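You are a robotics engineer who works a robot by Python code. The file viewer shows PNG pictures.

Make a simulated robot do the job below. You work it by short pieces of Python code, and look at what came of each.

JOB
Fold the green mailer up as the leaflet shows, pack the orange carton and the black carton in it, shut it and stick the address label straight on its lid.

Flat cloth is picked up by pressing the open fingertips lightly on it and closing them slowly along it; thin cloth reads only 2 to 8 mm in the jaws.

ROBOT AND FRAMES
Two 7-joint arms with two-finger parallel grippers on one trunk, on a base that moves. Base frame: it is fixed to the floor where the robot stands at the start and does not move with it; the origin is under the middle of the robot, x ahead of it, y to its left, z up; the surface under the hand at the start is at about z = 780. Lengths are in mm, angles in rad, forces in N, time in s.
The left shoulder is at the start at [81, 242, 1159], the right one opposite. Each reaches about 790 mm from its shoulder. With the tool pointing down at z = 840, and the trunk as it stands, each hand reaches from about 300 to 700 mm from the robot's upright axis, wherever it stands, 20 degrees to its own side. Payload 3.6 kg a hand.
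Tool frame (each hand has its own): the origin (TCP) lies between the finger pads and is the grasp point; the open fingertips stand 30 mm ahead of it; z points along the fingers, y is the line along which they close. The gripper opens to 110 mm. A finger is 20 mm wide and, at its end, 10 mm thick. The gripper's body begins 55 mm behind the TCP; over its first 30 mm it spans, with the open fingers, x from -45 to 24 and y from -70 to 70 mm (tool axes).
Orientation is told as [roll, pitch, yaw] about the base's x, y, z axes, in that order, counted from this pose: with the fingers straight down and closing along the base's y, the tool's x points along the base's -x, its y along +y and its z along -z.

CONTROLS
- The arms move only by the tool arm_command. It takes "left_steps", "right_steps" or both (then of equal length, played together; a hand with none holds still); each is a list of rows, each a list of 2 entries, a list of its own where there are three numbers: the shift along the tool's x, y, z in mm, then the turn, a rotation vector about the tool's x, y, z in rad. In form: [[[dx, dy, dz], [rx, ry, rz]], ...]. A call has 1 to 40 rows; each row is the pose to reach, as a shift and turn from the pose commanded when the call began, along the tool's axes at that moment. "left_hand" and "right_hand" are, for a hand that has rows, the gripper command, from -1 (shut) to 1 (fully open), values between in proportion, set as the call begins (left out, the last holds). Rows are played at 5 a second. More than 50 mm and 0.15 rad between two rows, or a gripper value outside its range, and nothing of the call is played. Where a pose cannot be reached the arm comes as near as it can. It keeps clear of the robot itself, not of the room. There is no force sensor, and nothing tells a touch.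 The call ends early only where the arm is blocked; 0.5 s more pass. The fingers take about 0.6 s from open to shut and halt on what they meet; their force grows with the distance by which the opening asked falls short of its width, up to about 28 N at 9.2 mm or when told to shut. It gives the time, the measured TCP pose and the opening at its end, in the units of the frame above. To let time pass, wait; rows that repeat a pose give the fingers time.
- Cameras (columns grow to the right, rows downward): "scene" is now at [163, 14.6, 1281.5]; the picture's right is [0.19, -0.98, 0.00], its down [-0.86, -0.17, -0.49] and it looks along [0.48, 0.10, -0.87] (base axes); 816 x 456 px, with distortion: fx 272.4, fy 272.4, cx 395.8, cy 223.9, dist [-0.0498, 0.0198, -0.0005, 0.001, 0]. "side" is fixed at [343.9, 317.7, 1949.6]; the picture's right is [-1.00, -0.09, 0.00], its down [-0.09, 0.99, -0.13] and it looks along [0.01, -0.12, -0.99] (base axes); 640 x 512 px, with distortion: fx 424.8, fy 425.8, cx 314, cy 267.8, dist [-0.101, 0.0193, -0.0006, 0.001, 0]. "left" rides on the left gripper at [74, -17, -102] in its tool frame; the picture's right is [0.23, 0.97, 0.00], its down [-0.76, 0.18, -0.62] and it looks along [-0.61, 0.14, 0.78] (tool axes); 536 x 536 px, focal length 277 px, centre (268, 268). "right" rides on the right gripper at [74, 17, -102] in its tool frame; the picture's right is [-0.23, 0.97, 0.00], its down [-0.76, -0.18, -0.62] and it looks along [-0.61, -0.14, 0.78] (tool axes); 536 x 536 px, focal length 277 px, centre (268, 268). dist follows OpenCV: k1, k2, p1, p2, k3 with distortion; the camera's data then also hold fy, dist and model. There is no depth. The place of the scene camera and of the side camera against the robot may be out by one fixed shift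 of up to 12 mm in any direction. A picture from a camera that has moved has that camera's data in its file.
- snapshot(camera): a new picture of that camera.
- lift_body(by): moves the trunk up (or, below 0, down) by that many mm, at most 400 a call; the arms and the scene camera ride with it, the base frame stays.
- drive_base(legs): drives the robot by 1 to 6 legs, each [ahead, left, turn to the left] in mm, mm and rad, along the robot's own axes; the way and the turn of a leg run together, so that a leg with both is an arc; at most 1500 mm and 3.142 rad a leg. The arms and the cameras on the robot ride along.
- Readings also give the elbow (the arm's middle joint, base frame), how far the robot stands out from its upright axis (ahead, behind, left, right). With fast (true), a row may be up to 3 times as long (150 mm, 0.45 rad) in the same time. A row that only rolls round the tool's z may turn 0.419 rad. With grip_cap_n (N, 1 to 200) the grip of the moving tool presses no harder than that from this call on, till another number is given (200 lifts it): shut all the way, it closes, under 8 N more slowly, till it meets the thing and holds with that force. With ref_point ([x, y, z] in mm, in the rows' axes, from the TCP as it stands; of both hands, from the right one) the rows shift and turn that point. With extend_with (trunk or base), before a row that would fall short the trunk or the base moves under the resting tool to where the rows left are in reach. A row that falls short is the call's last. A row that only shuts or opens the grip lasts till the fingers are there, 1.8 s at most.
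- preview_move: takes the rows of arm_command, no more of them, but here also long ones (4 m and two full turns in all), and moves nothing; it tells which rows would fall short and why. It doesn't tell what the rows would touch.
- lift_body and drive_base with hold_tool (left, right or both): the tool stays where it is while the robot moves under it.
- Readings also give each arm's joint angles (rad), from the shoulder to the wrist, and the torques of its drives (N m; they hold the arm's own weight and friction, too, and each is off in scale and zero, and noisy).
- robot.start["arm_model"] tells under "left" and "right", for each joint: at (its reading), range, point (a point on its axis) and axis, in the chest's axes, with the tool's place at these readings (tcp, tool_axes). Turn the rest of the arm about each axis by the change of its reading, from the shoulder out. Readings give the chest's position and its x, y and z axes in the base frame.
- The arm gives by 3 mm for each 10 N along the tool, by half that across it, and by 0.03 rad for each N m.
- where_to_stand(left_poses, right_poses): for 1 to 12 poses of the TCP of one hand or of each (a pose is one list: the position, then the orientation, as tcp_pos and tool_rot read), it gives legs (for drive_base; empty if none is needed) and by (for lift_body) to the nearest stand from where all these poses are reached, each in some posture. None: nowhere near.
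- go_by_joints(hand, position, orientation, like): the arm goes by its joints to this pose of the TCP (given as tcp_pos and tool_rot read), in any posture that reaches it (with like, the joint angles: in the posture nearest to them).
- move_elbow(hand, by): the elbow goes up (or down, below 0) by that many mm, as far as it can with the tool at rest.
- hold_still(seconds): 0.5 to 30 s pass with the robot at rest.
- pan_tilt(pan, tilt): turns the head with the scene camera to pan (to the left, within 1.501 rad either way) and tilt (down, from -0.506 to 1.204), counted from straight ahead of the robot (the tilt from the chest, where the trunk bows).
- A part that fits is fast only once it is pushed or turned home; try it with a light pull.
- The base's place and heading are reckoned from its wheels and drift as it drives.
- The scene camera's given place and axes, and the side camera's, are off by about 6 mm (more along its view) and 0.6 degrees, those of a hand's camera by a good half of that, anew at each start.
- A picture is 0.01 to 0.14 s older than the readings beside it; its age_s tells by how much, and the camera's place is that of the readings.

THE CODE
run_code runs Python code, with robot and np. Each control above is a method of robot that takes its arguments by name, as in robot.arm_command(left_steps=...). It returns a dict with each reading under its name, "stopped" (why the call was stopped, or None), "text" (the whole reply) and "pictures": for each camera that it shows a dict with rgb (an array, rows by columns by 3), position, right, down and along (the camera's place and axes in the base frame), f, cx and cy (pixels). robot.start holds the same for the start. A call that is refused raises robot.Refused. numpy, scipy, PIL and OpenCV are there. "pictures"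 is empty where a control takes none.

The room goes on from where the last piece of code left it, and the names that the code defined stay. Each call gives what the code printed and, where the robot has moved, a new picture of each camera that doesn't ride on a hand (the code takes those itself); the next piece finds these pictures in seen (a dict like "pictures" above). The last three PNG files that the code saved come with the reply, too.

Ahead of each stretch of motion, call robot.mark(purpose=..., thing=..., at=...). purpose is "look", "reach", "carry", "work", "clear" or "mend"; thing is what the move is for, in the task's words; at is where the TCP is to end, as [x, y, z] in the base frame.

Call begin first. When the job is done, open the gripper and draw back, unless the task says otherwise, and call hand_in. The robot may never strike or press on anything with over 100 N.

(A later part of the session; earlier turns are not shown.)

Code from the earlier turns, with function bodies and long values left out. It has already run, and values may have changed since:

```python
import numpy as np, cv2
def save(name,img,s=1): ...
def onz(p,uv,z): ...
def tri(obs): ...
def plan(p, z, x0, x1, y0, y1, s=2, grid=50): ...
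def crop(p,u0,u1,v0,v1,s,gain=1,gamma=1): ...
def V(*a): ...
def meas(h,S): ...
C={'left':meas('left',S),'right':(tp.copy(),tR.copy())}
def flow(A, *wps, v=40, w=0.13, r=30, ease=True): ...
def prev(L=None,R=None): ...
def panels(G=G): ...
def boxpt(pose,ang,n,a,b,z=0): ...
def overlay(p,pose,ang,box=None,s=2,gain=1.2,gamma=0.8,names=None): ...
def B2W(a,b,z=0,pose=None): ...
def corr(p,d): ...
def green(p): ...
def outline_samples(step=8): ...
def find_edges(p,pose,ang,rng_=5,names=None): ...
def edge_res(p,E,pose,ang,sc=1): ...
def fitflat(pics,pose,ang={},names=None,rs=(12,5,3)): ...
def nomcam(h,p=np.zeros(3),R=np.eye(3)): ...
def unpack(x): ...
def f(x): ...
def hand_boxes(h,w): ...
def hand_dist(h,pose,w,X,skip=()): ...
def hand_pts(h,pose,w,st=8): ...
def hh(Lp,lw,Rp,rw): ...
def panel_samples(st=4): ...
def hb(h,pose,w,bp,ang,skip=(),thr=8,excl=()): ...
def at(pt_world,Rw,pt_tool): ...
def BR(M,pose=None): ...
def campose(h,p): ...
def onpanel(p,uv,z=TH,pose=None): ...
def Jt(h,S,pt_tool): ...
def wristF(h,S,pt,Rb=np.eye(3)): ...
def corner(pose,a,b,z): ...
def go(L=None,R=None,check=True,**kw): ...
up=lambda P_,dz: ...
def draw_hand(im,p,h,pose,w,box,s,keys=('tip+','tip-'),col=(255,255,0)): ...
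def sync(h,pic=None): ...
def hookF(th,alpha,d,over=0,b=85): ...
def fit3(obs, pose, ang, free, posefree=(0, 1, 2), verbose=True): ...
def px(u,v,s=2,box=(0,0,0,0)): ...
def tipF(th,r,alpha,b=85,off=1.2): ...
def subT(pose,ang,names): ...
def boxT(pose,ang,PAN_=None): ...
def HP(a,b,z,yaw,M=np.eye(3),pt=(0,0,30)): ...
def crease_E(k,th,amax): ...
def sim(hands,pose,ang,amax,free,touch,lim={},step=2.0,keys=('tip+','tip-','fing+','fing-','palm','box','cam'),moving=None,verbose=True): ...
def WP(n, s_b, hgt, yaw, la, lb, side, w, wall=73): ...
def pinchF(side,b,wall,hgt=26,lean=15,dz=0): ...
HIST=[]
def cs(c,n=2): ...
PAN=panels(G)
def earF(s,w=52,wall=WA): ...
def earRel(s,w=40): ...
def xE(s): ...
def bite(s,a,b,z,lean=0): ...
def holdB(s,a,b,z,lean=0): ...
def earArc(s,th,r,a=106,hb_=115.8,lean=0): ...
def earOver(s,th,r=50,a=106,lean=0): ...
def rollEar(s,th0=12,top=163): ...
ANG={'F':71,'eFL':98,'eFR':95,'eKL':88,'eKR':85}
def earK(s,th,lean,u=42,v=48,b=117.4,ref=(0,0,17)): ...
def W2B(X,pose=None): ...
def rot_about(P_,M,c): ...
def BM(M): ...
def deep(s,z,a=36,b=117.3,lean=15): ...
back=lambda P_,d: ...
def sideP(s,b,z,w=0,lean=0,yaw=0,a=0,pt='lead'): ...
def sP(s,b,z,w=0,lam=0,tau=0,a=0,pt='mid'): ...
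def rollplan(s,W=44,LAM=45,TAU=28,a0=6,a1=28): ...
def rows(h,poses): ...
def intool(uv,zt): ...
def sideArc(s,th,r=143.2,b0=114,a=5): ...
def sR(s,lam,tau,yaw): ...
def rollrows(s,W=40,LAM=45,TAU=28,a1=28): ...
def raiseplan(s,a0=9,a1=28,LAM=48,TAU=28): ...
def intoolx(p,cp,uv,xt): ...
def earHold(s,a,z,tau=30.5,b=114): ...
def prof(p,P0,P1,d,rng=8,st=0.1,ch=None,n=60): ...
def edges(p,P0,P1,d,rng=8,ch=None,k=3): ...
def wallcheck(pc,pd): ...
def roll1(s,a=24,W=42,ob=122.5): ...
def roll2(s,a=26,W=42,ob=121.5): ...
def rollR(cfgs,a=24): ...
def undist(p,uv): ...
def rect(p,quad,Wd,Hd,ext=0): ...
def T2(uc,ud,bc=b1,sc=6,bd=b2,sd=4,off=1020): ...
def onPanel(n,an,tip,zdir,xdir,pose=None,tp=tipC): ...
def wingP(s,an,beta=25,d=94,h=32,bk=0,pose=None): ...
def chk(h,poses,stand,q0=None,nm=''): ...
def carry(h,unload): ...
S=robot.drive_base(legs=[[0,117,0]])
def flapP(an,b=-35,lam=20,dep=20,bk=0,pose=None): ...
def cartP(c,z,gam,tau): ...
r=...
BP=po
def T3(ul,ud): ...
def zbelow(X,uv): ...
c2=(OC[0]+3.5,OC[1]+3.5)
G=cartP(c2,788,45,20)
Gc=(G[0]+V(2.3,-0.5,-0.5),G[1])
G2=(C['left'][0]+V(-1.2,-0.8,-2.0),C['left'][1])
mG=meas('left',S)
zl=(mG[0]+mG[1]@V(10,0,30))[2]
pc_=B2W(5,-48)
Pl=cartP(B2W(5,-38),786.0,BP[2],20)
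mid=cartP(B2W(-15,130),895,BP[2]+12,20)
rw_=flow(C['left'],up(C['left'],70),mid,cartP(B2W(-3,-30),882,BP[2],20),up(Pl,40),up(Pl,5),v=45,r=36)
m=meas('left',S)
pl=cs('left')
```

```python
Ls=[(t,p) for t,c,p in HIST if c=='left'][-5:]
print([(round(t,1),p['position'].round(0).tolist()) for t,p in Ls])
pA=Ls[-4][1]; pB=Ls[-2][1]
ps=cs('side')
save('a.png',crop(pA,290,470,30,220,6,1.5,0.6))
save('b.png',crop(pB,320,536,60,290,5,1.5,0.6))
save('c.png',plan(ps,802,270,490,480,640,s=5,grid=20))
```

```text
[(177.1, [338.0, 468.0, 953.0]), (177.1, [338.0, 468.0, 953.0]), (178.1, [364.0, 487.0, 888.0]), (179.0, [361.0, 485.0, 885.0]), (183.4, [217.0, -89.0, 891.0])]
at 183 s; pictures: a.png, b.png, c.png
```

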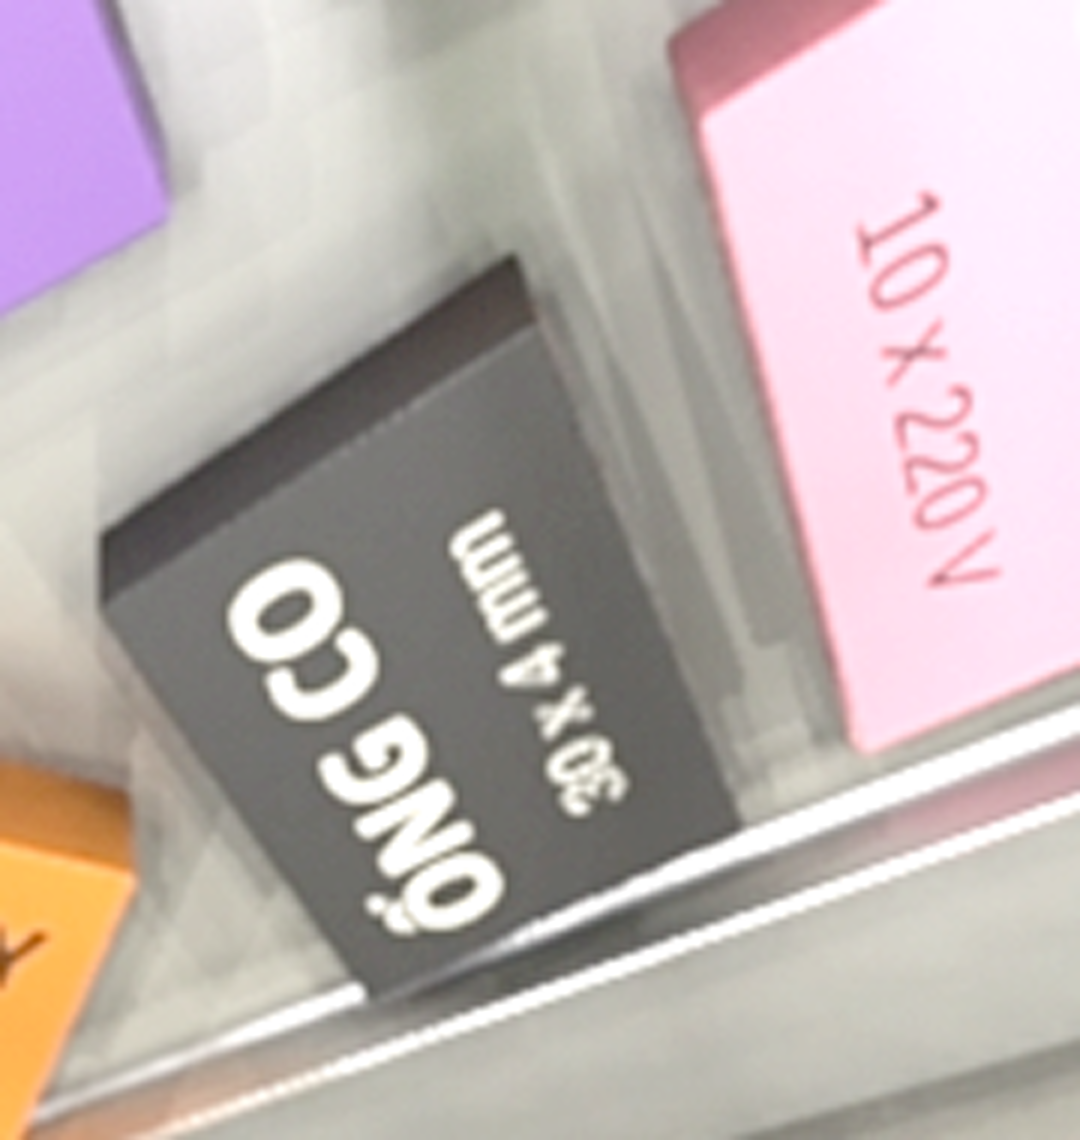

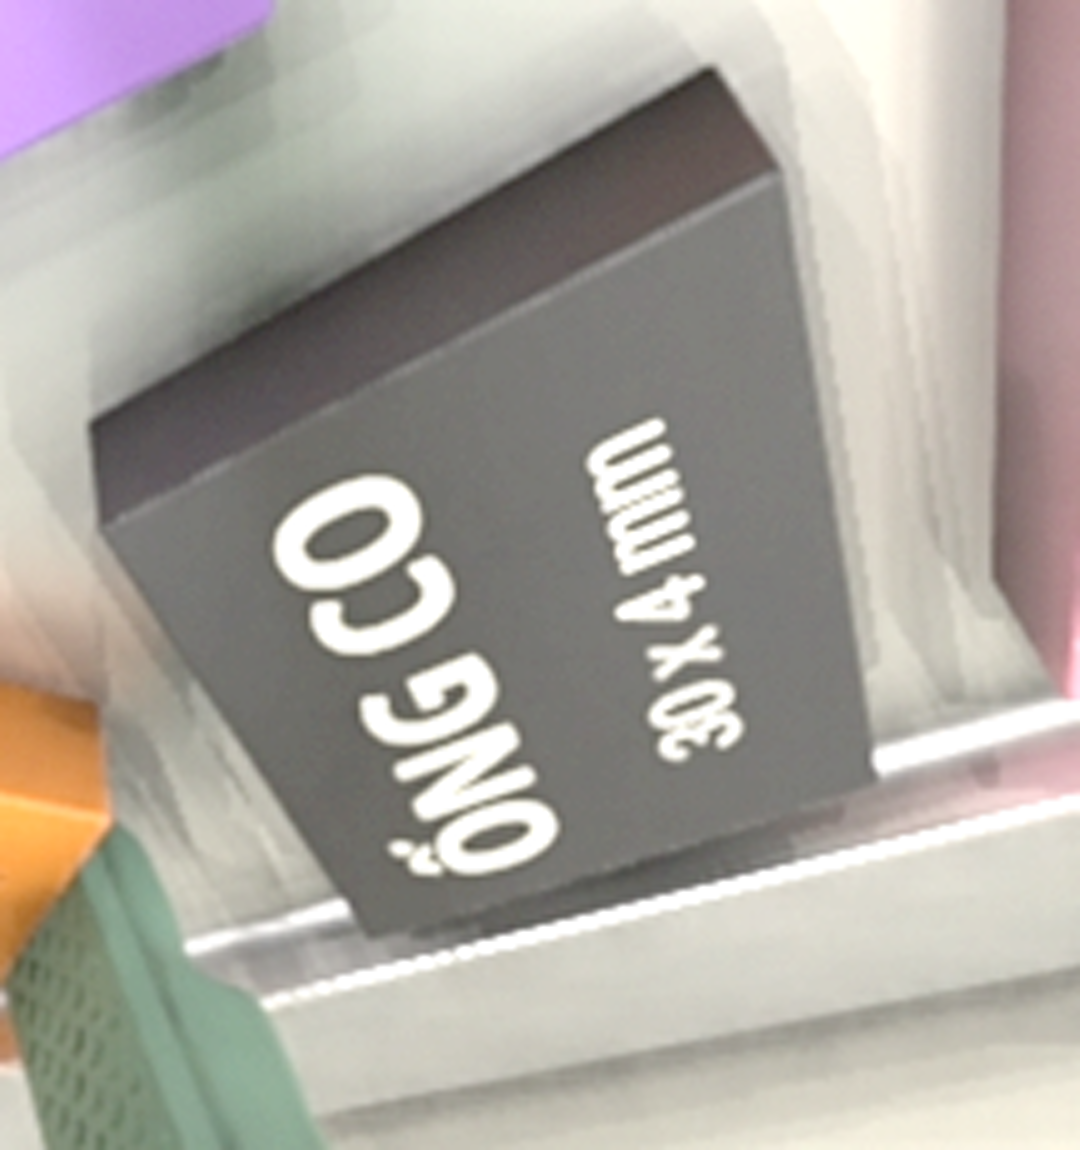

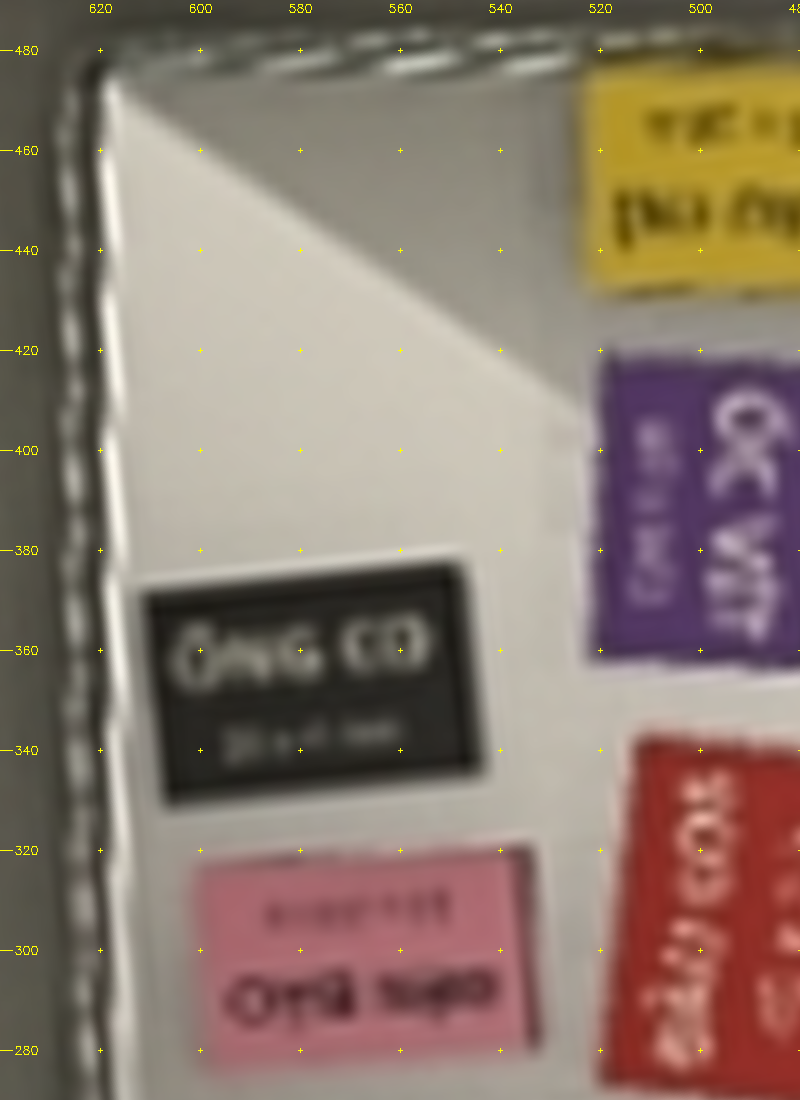

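```python
fa=lambda u,v:(290+(u+0.5)/6-0.5,30+(v+0.5)/6-0.5); fb=lambda u,v:(320+(u+0.5)/5-0.5,60+(v+0.5)/5-0.5)
pairs={'top +x-y':((102,608),(103,527)),'top -x-y':((540,318),(780,172)),'top -x+y':((742,828),(879,780)),'top +x+y':((370,1005),(368,938)),
'bot +x-y':((102,535),(90,428)),'bot -x-y':((513,255),(714,66)),'pink top +y':((860,755),(1072,700)),'purple':((170,215),(272,22))}
for k,(a,b) in pairs.items():
    X,e=tri([(pA,fa(*a)),(pB,fb(*b))]); print(k,X.round(1),np.round(e,2))
for z in (797,800,803):
    print(z,[onz(pB,fb(*pairs[k][1]),z)[:2].round(1).tolist() for k in list(pairs)[:4]])
print('bot783',[onz(pB,fb(*pairs[k][1]),783)[:2].round(1).tolist() for k in list(pairs)[4:6]],[onz(pA,fa(*pairs[k][0]),783)[:2].round(1).tolist() for k in list(pairs)[4:6]])
print('pink bot',onz(pB,fb(995,578),783).round(1),onz(pA,fa(668,42),783).round(1))
for z in (785,790,795,800):
    print('rim',z,onz(pA,fa(640,945),z).round(1),onz(pB,fb(650,905),z).round(1),'inner',onz(pA,fa(800,812),z).round(1),onz(pB,fb(950,742),z).round(1))
```

```text
top +x-y [382.9 559.2 787.8] [0.34 0.34]
top -x-y [337.8 552.2 791.3] [0.35 0.35]
top -x+y [332.1 614.9 792.2] [0.53 0.53]
top +x+y [376.7 624.4 788.6] [0.42 0.42]
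bot +x-y [383.2 559.3 774.1] [0.16 0.16]
bot -x-y [338.4 551.6 779.4] [0.72 0.72]
pink top +y [320.  609.7 793.3] [0.91 0.91]
purple [361.5 527.8 793.4] [0.39 0.39]
797 [[380.5, 552.0], [339.0, 547.8], [333.2, 607.7], [374.9, 612.0]]
800 [[379.8, 549.8], [339.8, 545.7], [334.1, 603.5], [374.4, 607.7]]
803 [[379.1, 547.5], [340.5, 543.6], [335.1, 599.3], [374.0, 603.4]]
bot783 [[381.2, 553.3], [338.8, 548.6]] [[381.0, 554.8], [338.7, 550.5]]
pink bot [321.6 603.3 783. ] [324.2 541.6 783. ]
rim 785 [345.9 634.2 785. ] [349.3 636.3 785. ] inner [326.3 622.7 785. ] [324.2 621.3 785. ]
rim 790 [345.6 629.3 790. ] [349.9 628.7 790. ] inner [326.7 618.2 790. ] [326.1 614.5 790. ]
rim 795 [345.4 624.4 795. ] [350.5 621.2 795. ] inner [327.  613.6 795. ] [327.9 607.7 795. ]
rim 800 [345.1 619.4 800. ] [351.  613.6 800. ] inner [327.4 609.  800. ] [329.7 600.9 800. ]
at 183 s; pictures: none, as the robot has not moved
```

```python
KC=V(357.0,577.0,0)
for tau in (-10,-15,-20):
    Gk=cartP(KC,785.5,-85,tau)
    Hk=back(Gk,45)
    rel=up(Pl,-0.5)
    rw_=flow(rel,cartP(B2W(-3,-30),872,BP[2],18),cartP(B2W(-25,140),885,BP[2]-20,8),cartP(V(335,480,0),865,-80,tau+3),Hk,v=45,r=36)
    q=chk('left',rw_+[Gk],(-166.7,5.2),nm=str(tau))
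    Pk=cartP(B2W(-5,48),785.5,BP[2]-90,tau)
    chk('left',flow(Gk,up(Gk,80),up(Pk,100),Pk),(-166.7,5.2),q,nm=' place')
    print(hb('left',Pk,56,BP,ANG,thr=25),hb('left',up(Pk,100),56,BP,ANG,thr=25))
    print([ (i,x) for i,x in enumerate([hb('left',P_,82,BP,ANG,thr=14) for P_ in rw_]) if x])
```

```text
-10 left max err 0.0 q [ 0.98  0.91 -0.69  0.98  1.48 -1.83 -1.01] min|j6| 1.83 elbow [  78.  480. 1033.] wrist [ 360.  539. 1004.]
 place left max err 0.0 q [ 1.22 -0.05 -1.31  1.16  1.63 -2.16  0.11] min|j6| 1.96 elbow [ 186.  201. 1011.] wrist [ 331.  -50. 1004.]
[('base', 'tip-', 3.0), ('F', 'palm', 18.3)] [('T', 'palm', 18.8)]
[]
-15 left max err 0.0 q [ 0.98  0.92 -0.74  1.04  1.42 -1.84 -0.93] min|j6| 1.84 elbow [  77.  481. 1033.] wrist [ 362.  520. 1001.]
 place left max err 0.0 q [ 1.25 -0.11 -1.37  1.1   1.66 -2.22  0.16] min|j6| 1.96 elbow [ 187.  184. 1019.] wrist [ 327.  -69. 1001.]
[('base', 'tip+', 3.0), ('F', 'palm', 17.3), ('lid', 'palm', 25.0)] [('T', 'palm', 18.7)]
[]
-20 left max err 0.0 q [ 0.99  0.92 -0.8   1.09  1.37 -1.85 -0.86] min|j6| 1.85 elbow [  77.  481. 1033.] wrist [364. 502. 996.]
 place left max err 0.0 q [ 1.28 -0.16 -1.42  1.02  1.68 -2.26  0.2 ] min|j6| 1.97 elbow [ 186.  166. 1026.] wrist [324. -87. 996.]
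[('base', 'tip+', 2.9), ('F', 'palm', 15.3), ('lid', 'palm', 24.7)] [('T', 'palm', 19.1)]
[]
at 183 s; pictures: none, as the robot has not moved
```

```python
rel=(Pl[0]+V(0.5,0,-1.0),Pl[1])
go([rel],None)
print(meas('left',S)[0]-Pl[0])
Gk=cartP(KC,785.0,-85,-10); Hk=back(Gk,38)
robot.mark(purpose='reach',thing='black carton',at=Gk[0].round(0).tolist())
rw_=[rel,up(rel,1)]+flow(up(rel,1),up(rel,40),cartP(B2W(-5,-25),875,BP[2],18),cartP(B2W(-25,140),885,BP[2]-20,10),cartP(V(340,500,0),860,-80,-7),Hk,v=45,r=36)
go(rw_,None,lw=82)
m=meas('left',S); print(m[0]-Hk[0])
pl=cs('left'); ps=cs('side')
im=crop(pl,100,436,80,340,3,1.3,0.7); draw_hand(im,pl,'left',Gk,50,(100,436,80,340),3); save('a.png',im)
save('b.png',plan(pl,797,290,420,510,640,s=7,grid=20))
```

```text
left cmd [321.81 -97.09 816.61] err [-1.21  0.49 -0.21] rot err [ 0.14 -0.14  0.03] w 69.3 q [ 1.16 -0.07 -1.4   1.37  1.2  -1.82  1.75] tq [14.61 -3.04  3.89  5.42 -0.23  0.02  0.07]
[-0.71  0.49 -1.21]
left cmd [358.03 565.24 853.7 ] err [-2.23  0.36  3.3 ] rot err [0.01 0.17 0.06] w 82.5 q [ 0.99  0.95 -0.65  1.1   1.56 -1.98 -0.9 ] tq [13.91  6.82  4.18  3.56 -0.19 -0.11 -0.03]
[-2.23  0.36  3.3 ]
at 189 s; pictures: scene, side, a.png, b.png
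```

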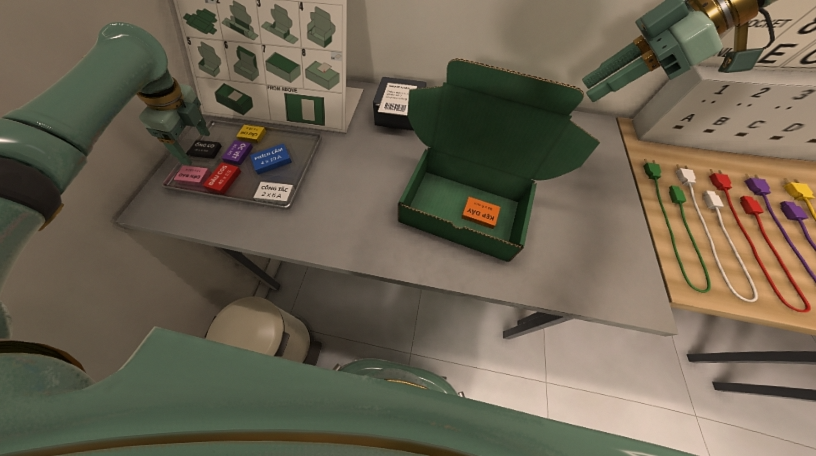

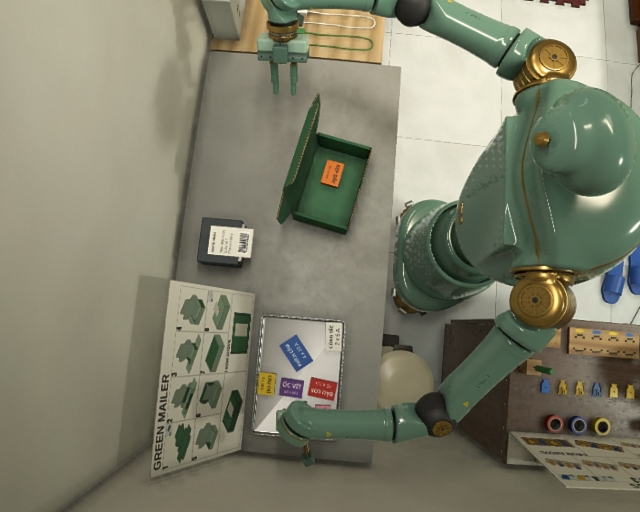

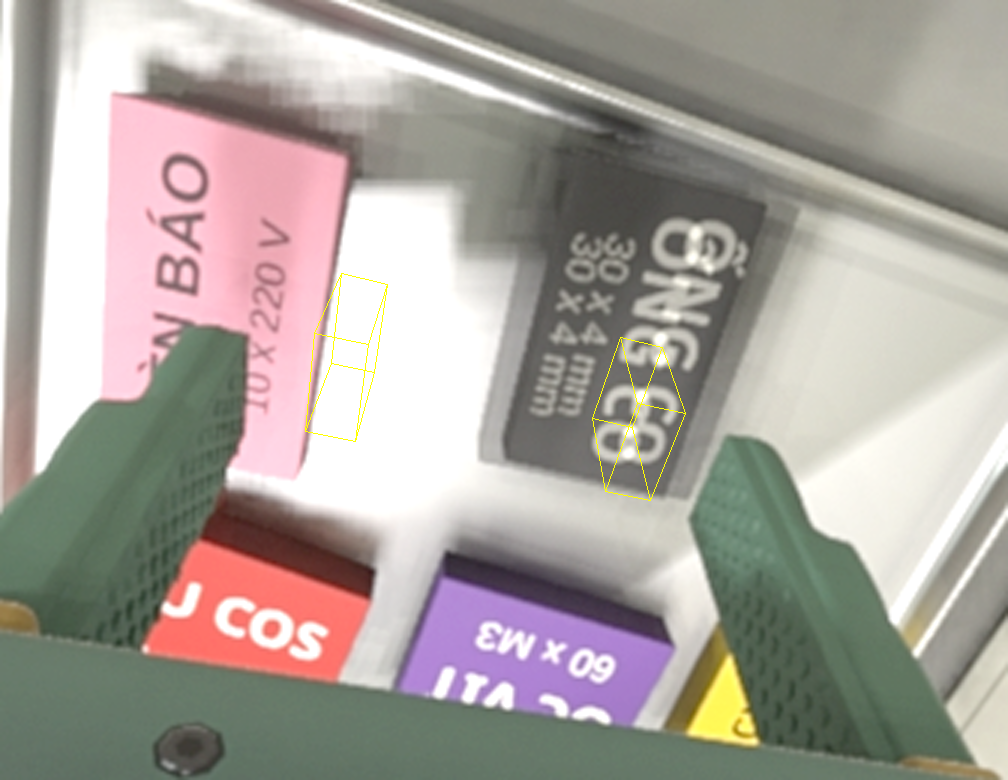

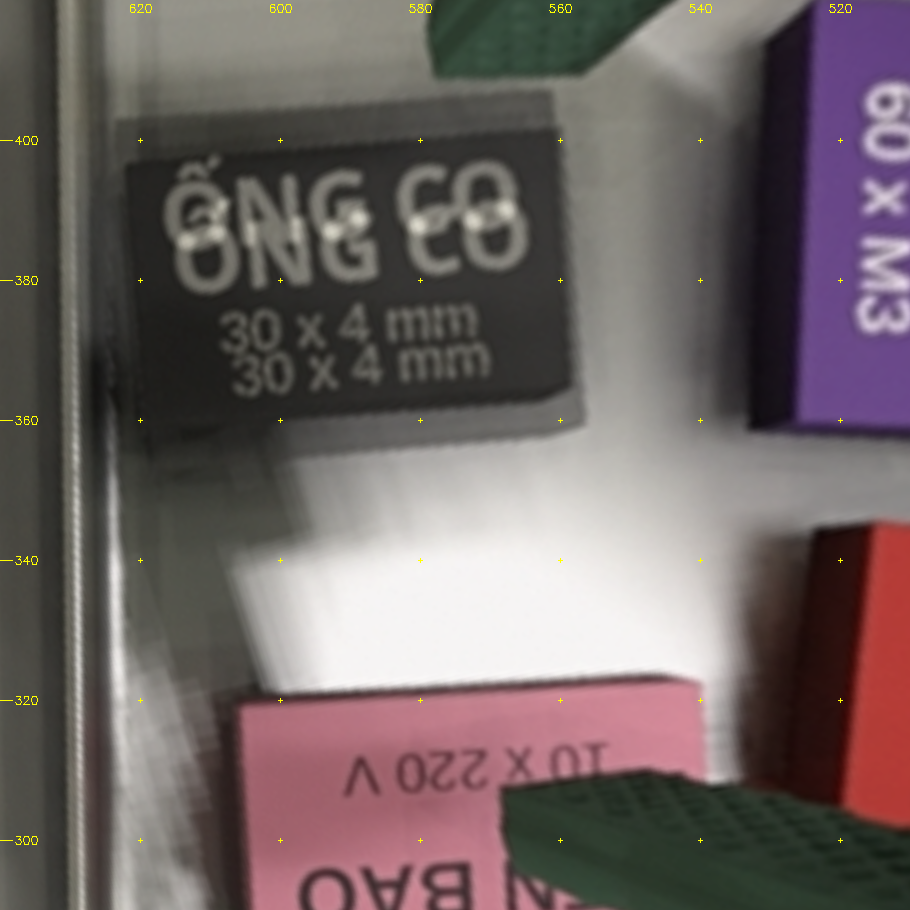

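```python
print(S['time_s'])
ims=[];T_=[]
for i in range(3):
    p=cs('left',1); T_.append(S['time_s']); ims.append(plan(p,797,290,490,510,640,s=3,grid=20))
print(T_)
save('a.png',np.hstack(ims))
pl=p
ps=cs('side',1); pc=cs('scene',1)
save('b.png',np.hstack([plan(ps,797,250,500,300,650,s=2,grid=50),plan(pc,797,250,500,300,650,s=2,grid=50)]))
save('c.png',crop(pl,0,536,0,536,2,1.2,0.8))
```

```text
188.7
[188.7, 188.7, 188.7]
at 189 s; pictures: a.png, b.png, c.png
```

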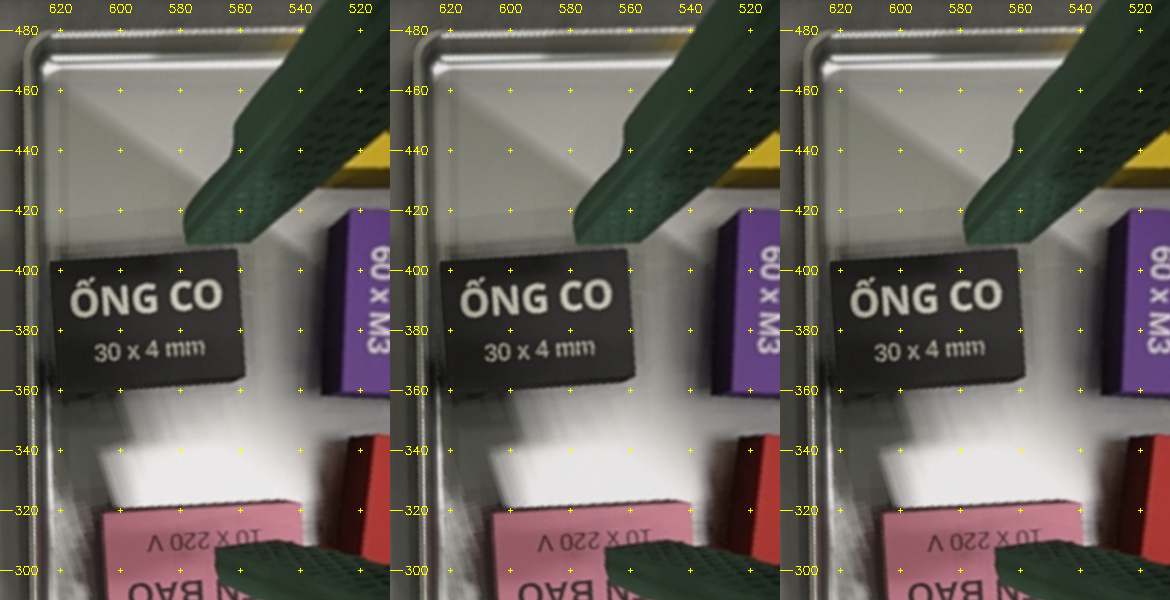

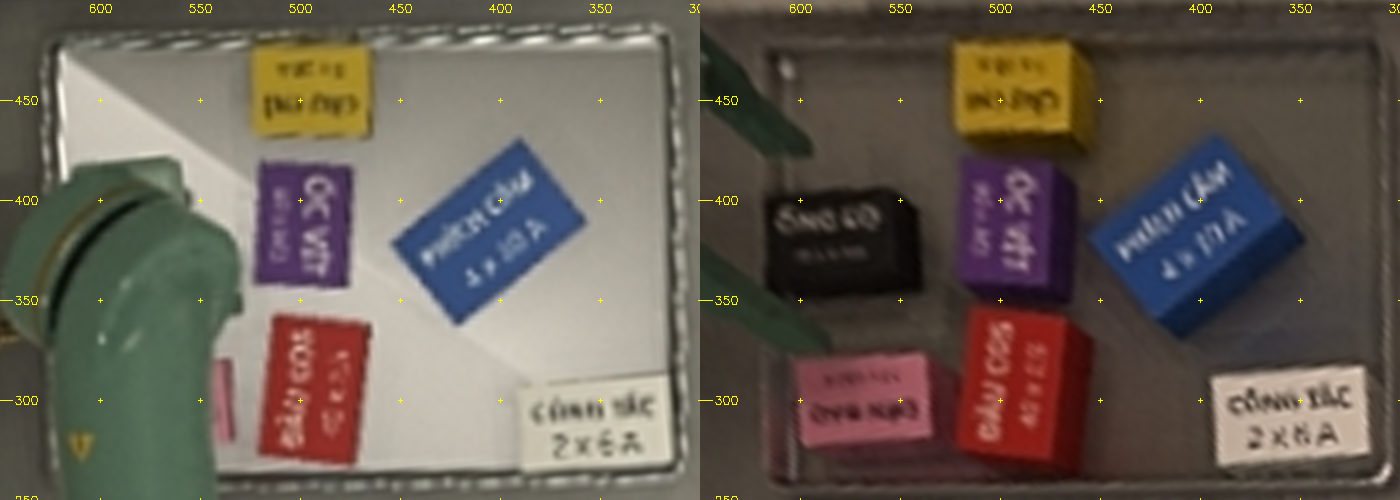

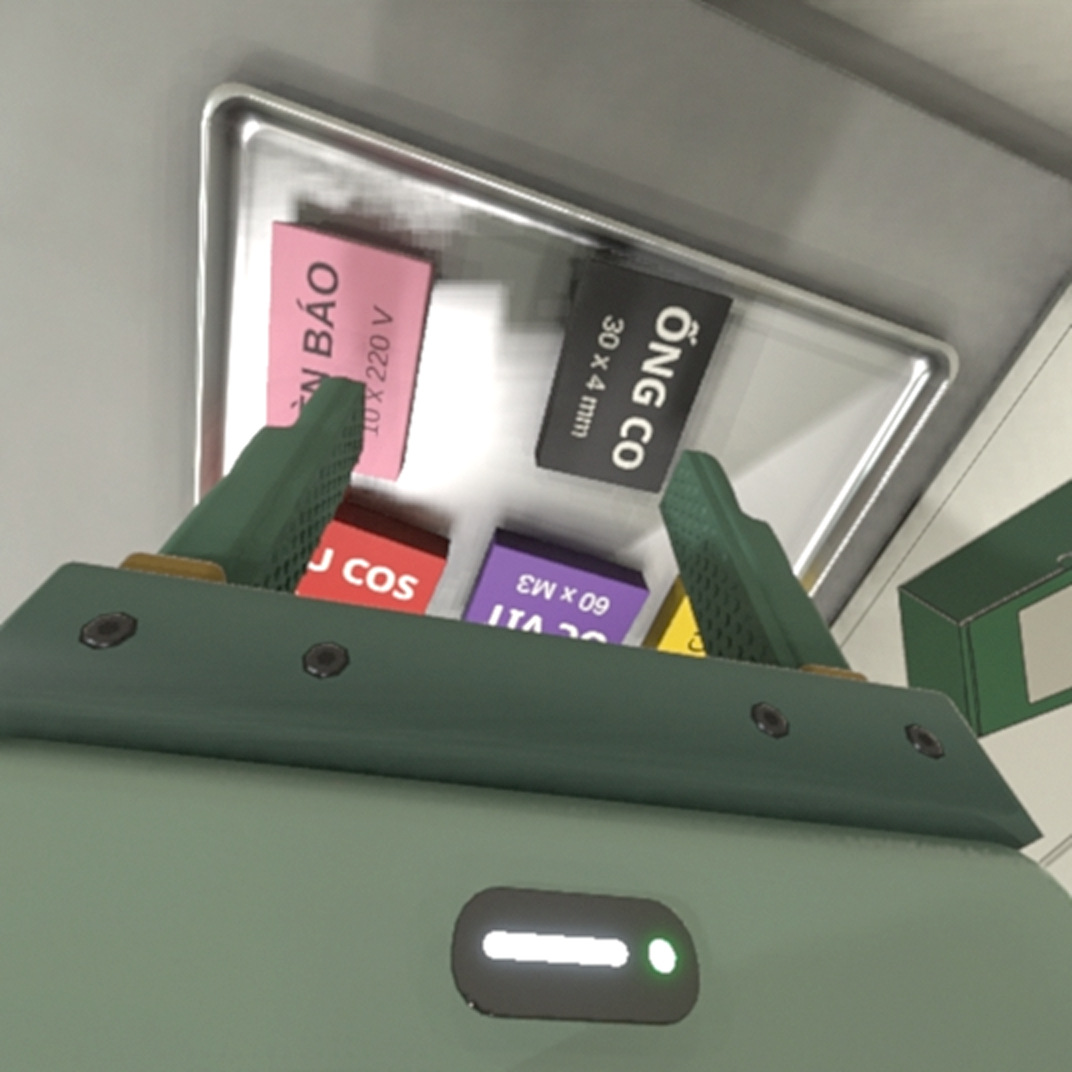

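```python
KC=V(383.5,587.0,0)
Gk=cartP(KC,784.5,-86,-10)
robot.mark(purpose='reach',thing='black carton',at=Gk[0].round(0).tolist())
go(flow(C['left'],back(Gk,28),Gk,v=24,r=16),None,lw=62)
m=meas('left',S); print(m[0]-Gk[0])
pl=cs('left',1)
save('a.png',crop(pl,100,436,80,340,3,1.3,0.7))
```

```text
left cmd [383.86 581.8  815.78] err [-2.06  0.8   2.62] rot err [ 0.04 -0.17  0.03] w 61.9 q [ 1.1   0.8  -0.67  0.74  1.37 -1.78 -1.18] tq [15.61  6.04  2.61  4.57 -0.2  -0.2  -0.02]
[-2.06  0.8   2.62]
at 190 s; pictures: scene, side, a.png
```

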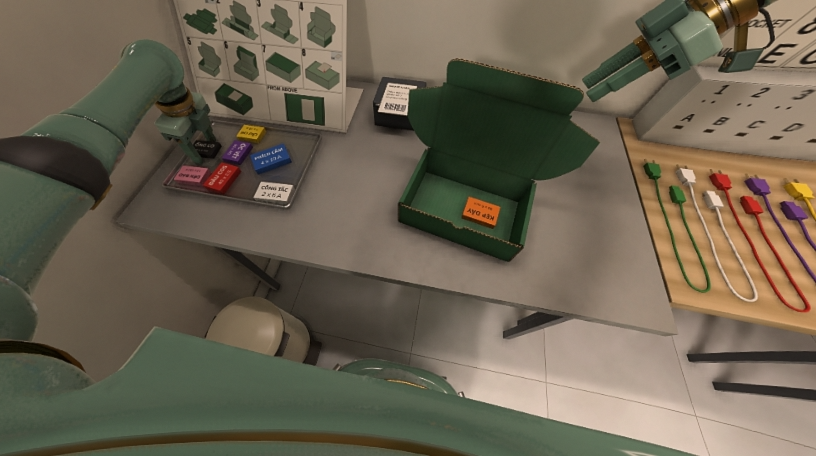

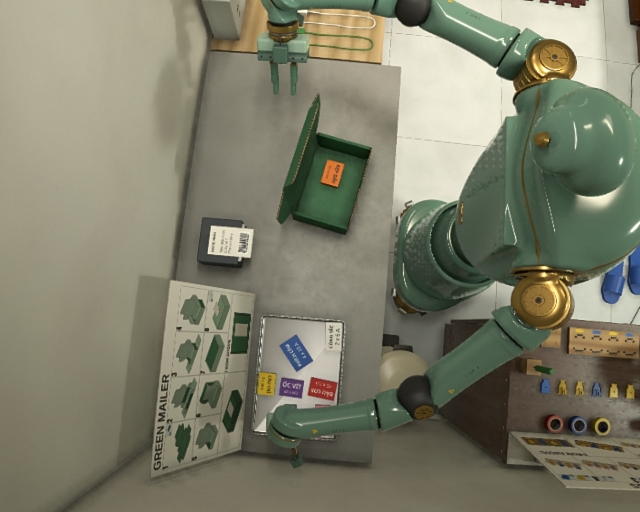

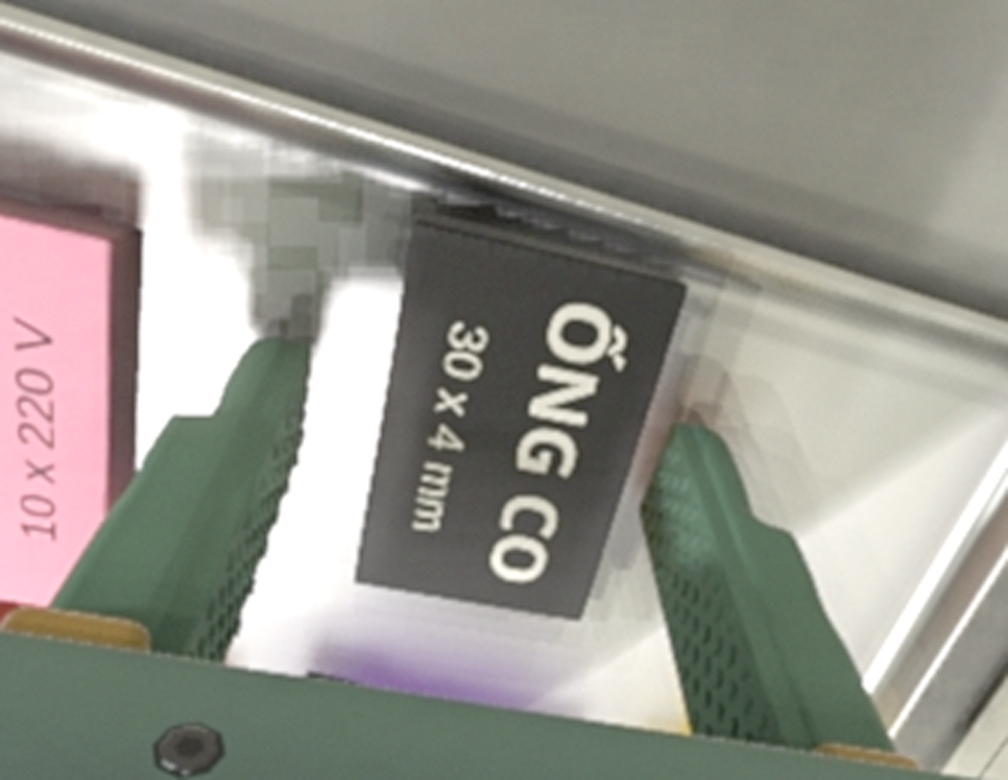

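```python
go([(C['left'][0]+V(2.5,-0.5,-1.8),C['left'][1])],None,lw=0,grip_cap_n=12)
mG=meas('left',S); zl=(mG[0]+mG[1]@V(-10,0,30))[2]; print(mG[0],zl)
pl=cs('left',1); print(S['left_width'])
save('a.png',crop(pl,100,436,80,340,3,1.3,0.7))
Pk=cartP(B2W(-3,52),zl+0.3,BP[2]-90,-10)
print(hb('left',Pk,58,BP,ANG,thr=25))
rw_=flow(C['left'],up(C['left'],70),cartP(B2W(-25,190),885,BP[2]-85,-10),cartP(B2W(-12,60),878,BP[2]-90,-10),up(Pk,35),Pk,v=45,r=36)
print([ (i,x) for i,x in enumerate([hb('left',P_,44,BP,ANG,thr=22) for P_ in rw_]) if x]); print([P_[0].round(0).tolist() for P_ in rw_])
```

```text
left cmd [386.36 581.3  813.98] err [-1.46  0.7   1.72] rot err [ 0.03  0.   -0.06] w 49.9 q [ 1.12  0.78 -0.68  0.7   1.36 -1.76 -1.2 ] tq [16.64  6.14  2.4   4.81 -0.16 -0.15  0.03]
[384.9 582.  815.7] 784.4171224569161
49.9
[('base', 'tip+', 2.1), ('F', 'palm', 19.1), ('lid', 'palm', 23.1)]
[(14, [('T', 'wrist', 17.1)]), (15, [('base', 'tip+', 19.9)]), (16, [('base', 'tip+', 2.1), ('F', 'palm', 19.1)])]
[[386.0, 580.0, 858.0], [384.0, 550.0, 886.0], [380.0, 505.0, 889.0], [376.0, 461.0, 892.0], [372.0, 417.0, 896.0], [368.0, 373.0, 899.0], [364.0, 328.0, 902.0], [360.0, 284.0, 905.0], [356.0, 240.0, 908.0], [352.0, 196.0, 911.0], [348.0, 151.0, 914.0], [344.0, 107.0, 915.0], [339.0, 63.0, 913.0], [335.0, 19.0, 909.0], [336.0, -10.0, 878.0], [340.0, -14.0, 834.0], [340.0, -14.0, 816.0]]
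at 191 s; pictures: scene, side, a.png
```

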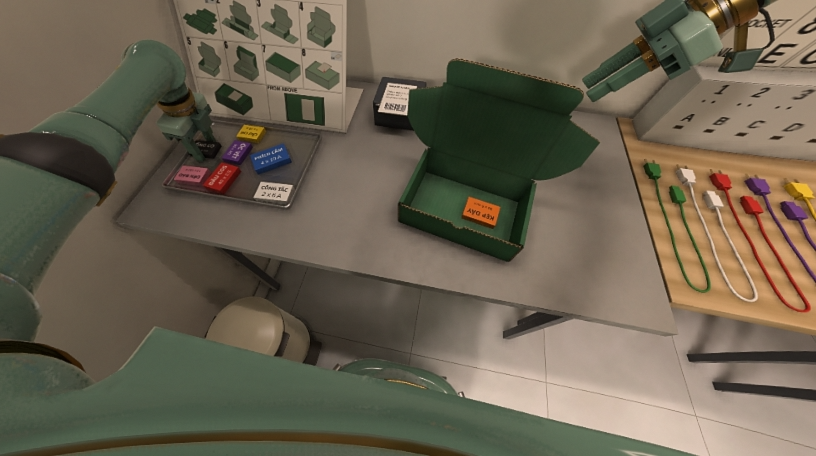

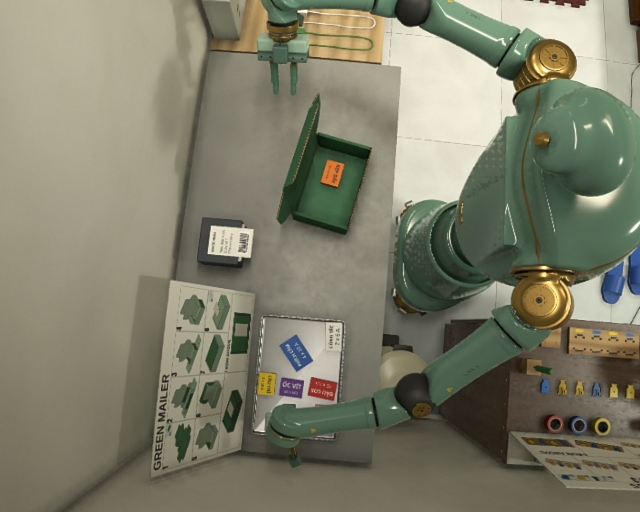

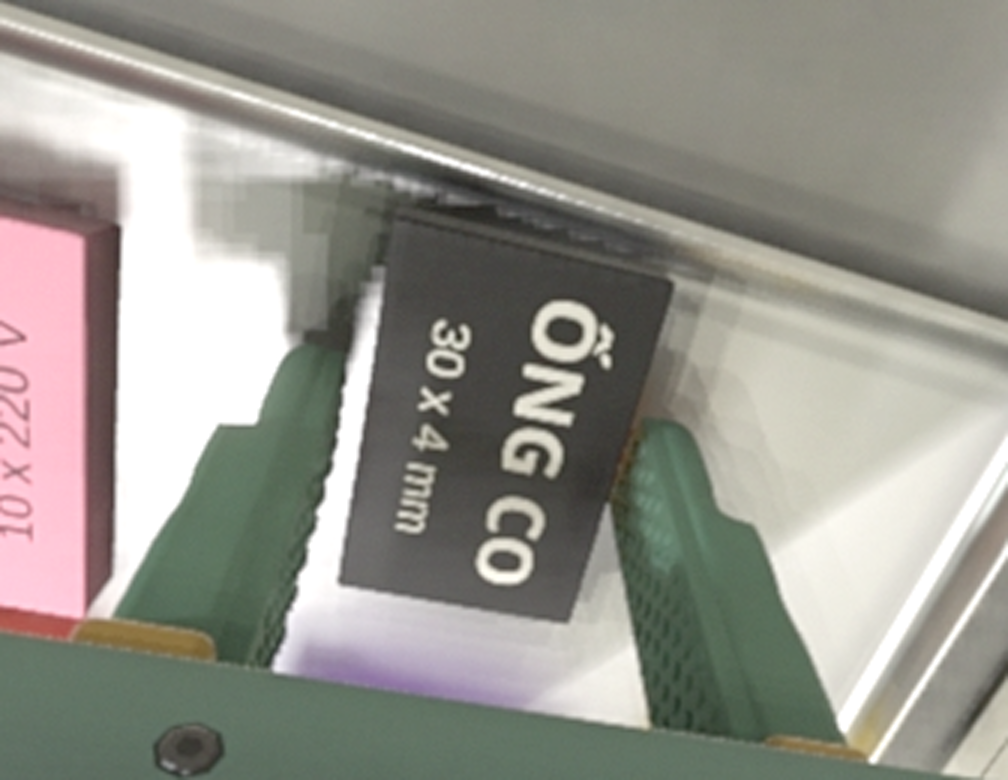

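```python
r=robot.snapshot(camera='left'); print(r['time_s'],r.get('left_width'),r['text'][:300])
pl=cs('left',1)
save('a.png',crop(pl,100,436,80,340,3,1.3,0.7))
```

```text
Traceback (most recent call last):
  File "code145", line 1, in <module>
    r=robot.snapshot(camera='left'); print(r['time_s'],r.get('left_width'),r['text'][:300])
                                           ~^^^^^^^^^^
KeyError: 'time_s'
at 191 s; pictures: none, as the robot has not moved
```

```python
print(r['text'][:400])
pl=cs('left',1)
im=crop(pl,100,436,80,340,3,1.3,0.7)
save('a.png',im)
```

```text
taken
at 191 s; pictures: a.png
```

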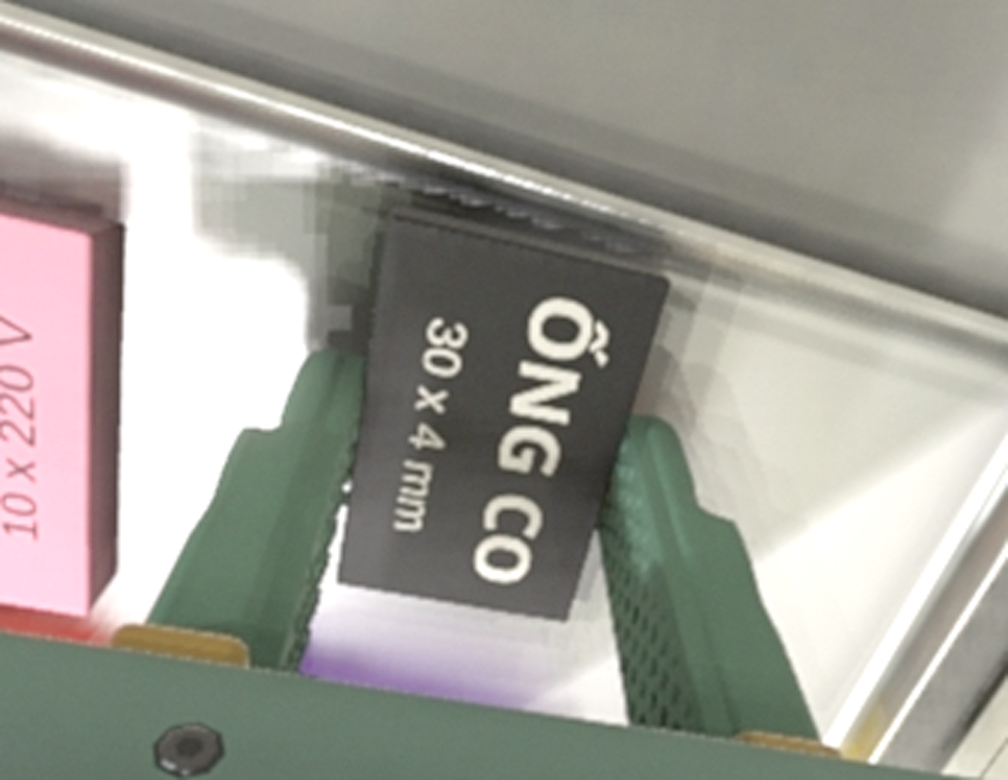

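```python
Pk=cartP(B2W(-5,50),zl+0.2,BP[2]-90,-10)
rw_=flow(C['left'],up(C['left'],70),cartP(B2W(-28,190),885,BP[2]-85,-10),cartP(B2W(-16,58),878,BP[2]-90,-10),up(Pk,35),Pk,v=45,r=36)
robot.mark(purpose='carry',thing='black carton',at=Pk[0].round(0).tolist())
go(rw_,None)
m=meas('left',S); print(m[0]-Pk[0],S['left_width'])
pl=cs('left',1); save('a.png',crop(pl,0,536,0,400,2,1.3,0.7))
```

```text
left cmd [337.56 -15.91 815.9 ] err [-0.56 -0.99  2.1 ] rot err [ 0.03 -0.29  0.02] w 43.1 q [ 1.2  -0.05 -1.27  1.18  1.61 -2.2   0.13] tq [16.34 -2.95  3.88  5.   -0.16 -0.13 -0.02]
[-0.56 -0.99  2.1 ] 43.1
at 195 s; pictures: scene, side, a.png
```

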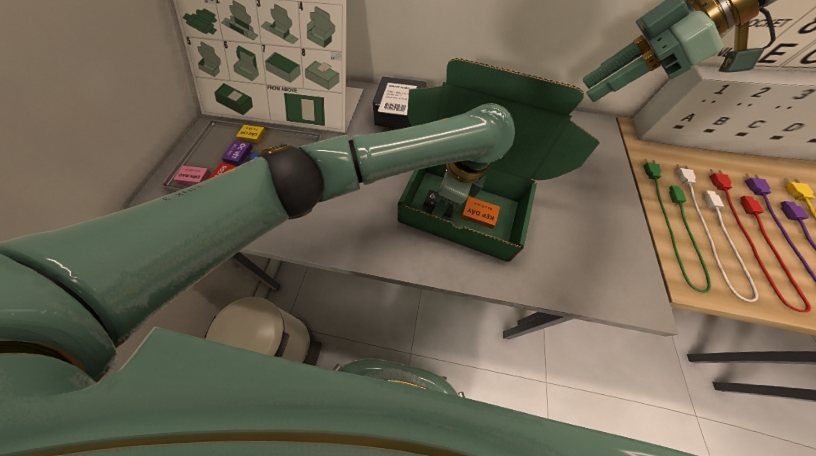

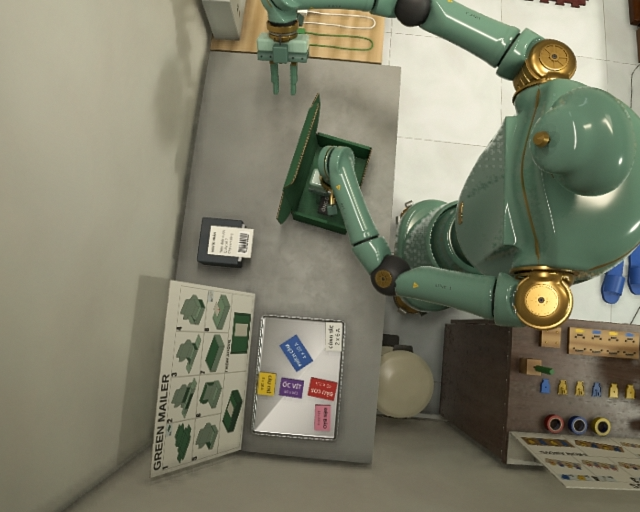

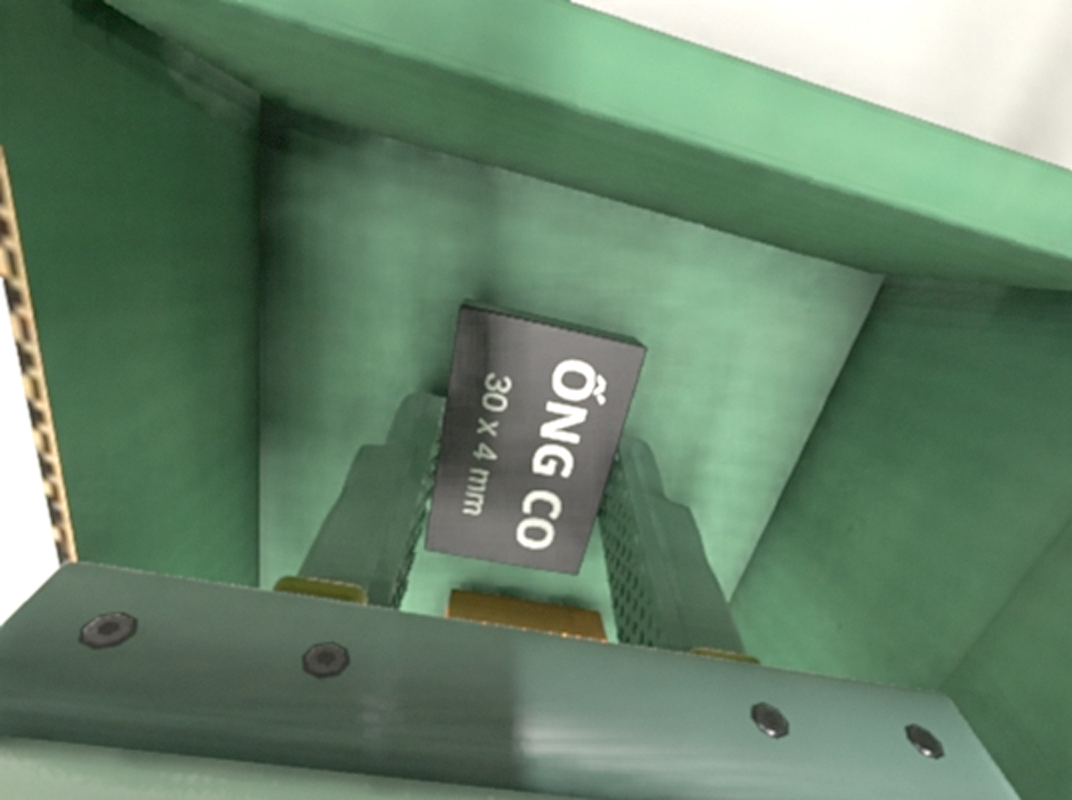

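```python
for n in ('lid','WL','T','F'): print(n,PAN[n])
print(hand_boxes('left',3))
def lidpts(n,an,pose=None):
    R,t=boxT(pose or BP,an)[n]; pl_=np.array(PAN[n][3],float); X=np.c_[pl_,np.zeros(len(pl_))]@R.T+t
    return np.array([W2B(x) if pose is None else W2B(x,pose) for x in X])
for l in (0,20,30,40,50,60):
    an=dict(ANG,lid=l,WL=95,WR=95); print(l,lidpts('WL',an).round(1).tolist())
```

```text
lid ('K', (146.7, 0), (0, -1), [(146.7, -108), (294.2, -108), (294.2, 108), (146.7, 108)])
WL ('lid', (0, 108), (1, 0), [(149.2, 108), (154.7, 124), (166.7, 140), (186.7, 156), (211.7, 170), (266.2, 170), (288.2, 108)])
T ('lid', (294.2, 0), (0, -1), [(294.2, -102), (339.2, -102), (353.2, -96), (359.2, -82), (359.2, 82), (353.2, 96), (339.2, 102), (294.2, 102)])
F ('base', (-75.2, 0), (0, 1), [(-75.2, -115.8), (-145.5, -115.8), (-145.5, -10), (-138.2, -7), (-135.5, 0), (-138.2, 7), (-145.5, 10), (-145.5, 115.8), (-75.2, 115.8)])
{'tip+': array([[-10. ,  10. ],
       [  1.5,  11. ],
       [  0. ,  30. ]]), 'fing+': array([[-10. ,  10. ],
       [  1.5,  16. ],
       [-46. ,   0. ]]), 'car+': array([[-14. ,  14. ],
       [  1.5,  16.5],
       [-80. , -46. ]]), 'tip-': array([[-10. ,  10. ],
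       [-11. ,  -1.5],
       [  0. ,  30. ]]), 'fing-': array([[-10. ,  10. ],
       [-16. ,  -1.5],
       [-46. ,   0. ]]), 'car-': array([[-14. ,  14. ],
       [-16.5,  -1.5],
       [-80. , -46. ]]), 'palm': array([[ -24.,   24.],
       [ -60.,   60.],
       [-115.,  -55.]]), 'box': array([[ -45.,  -24.],
       [ -26.,   26.],
       [-105.,  -55.]]), 'cam': array([[  62.,  102.],
       [ -38.,    0.],
       [-132.,  -92.]]), 'brk': array([[  30.,   80.],
       [ -26.,    2.],
       [-145., -112.]])}
0 [[80.7, 106.7, 75.1], [65.2, 105.3, 81.8], [50.2, 103.9, 94.9], [35.7, 102.5, 116.0], [23.6, 101.3, 142.0], [27.6, 101.3, 196.3], [90.7, 106.7, 213.8]]
20 [[79.8, 106.7, 75.1], [63.0, 105.3, 76.0], [44.4, 103.9, 83.2], [23.6, 102.5, 98.1], [3.3, 101.3, 118.4], [-11.6, 101.3, 170.8], [41.9, 106.7, 208.8]]
30 [[79.4, 106.7, 75.0], [62.7, 105.3, 73.0], [43.1, 103.9, 76.8], [20.0, 102.5, 87.9], [-3.4, 101.3, 104.3], [-27.2, 101.3, 153.3], [18.8, 106.7, 200.1]]
40 [[79.0, 106.7, 74.8], [62.9, 105.3, 69.9], [42.9, 103.9, 70.3], [18.3, 102.5, 77.2], [-7.7, 101.3, 89.3], [-39.6, 101.3, 133.4], [-2.4, 106.7, 187.4]]
50 [[78.7, 106.7, 74.5], [63.6, 105.3, 66.9], [43.9, 103.9, 63.8], [18.5, 102.5, 66.3], [-9.2, 101.3, 73.7], [-48.3, 101.3, 111.7], [-21.1, 106.7, 171.3]]
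60 [[78.4, 106.7, 74.2], [64.9, 105.3, 64.1], [46.0, 103.9, 57.6], [20.5, 102.5, 55.6], [-8.0, 101.3, 58.1], [-53.1, 101.3, 88.7], [-36.6, 106.7, 152.2]]
at 195 s; pictures: none, as the robot has not moved
```

```python
ps=cs('side',4)
im=crop(ps,145,262,275,485,7,1.1,1.0); save('a.png',np.rot90(im,-1))
pc=cs('scene',4); save('b.png',crop(pc,170,360,0,135,6,1.7,0.8))
```

```text
at 195 s; pictures: a.png, b.png
```

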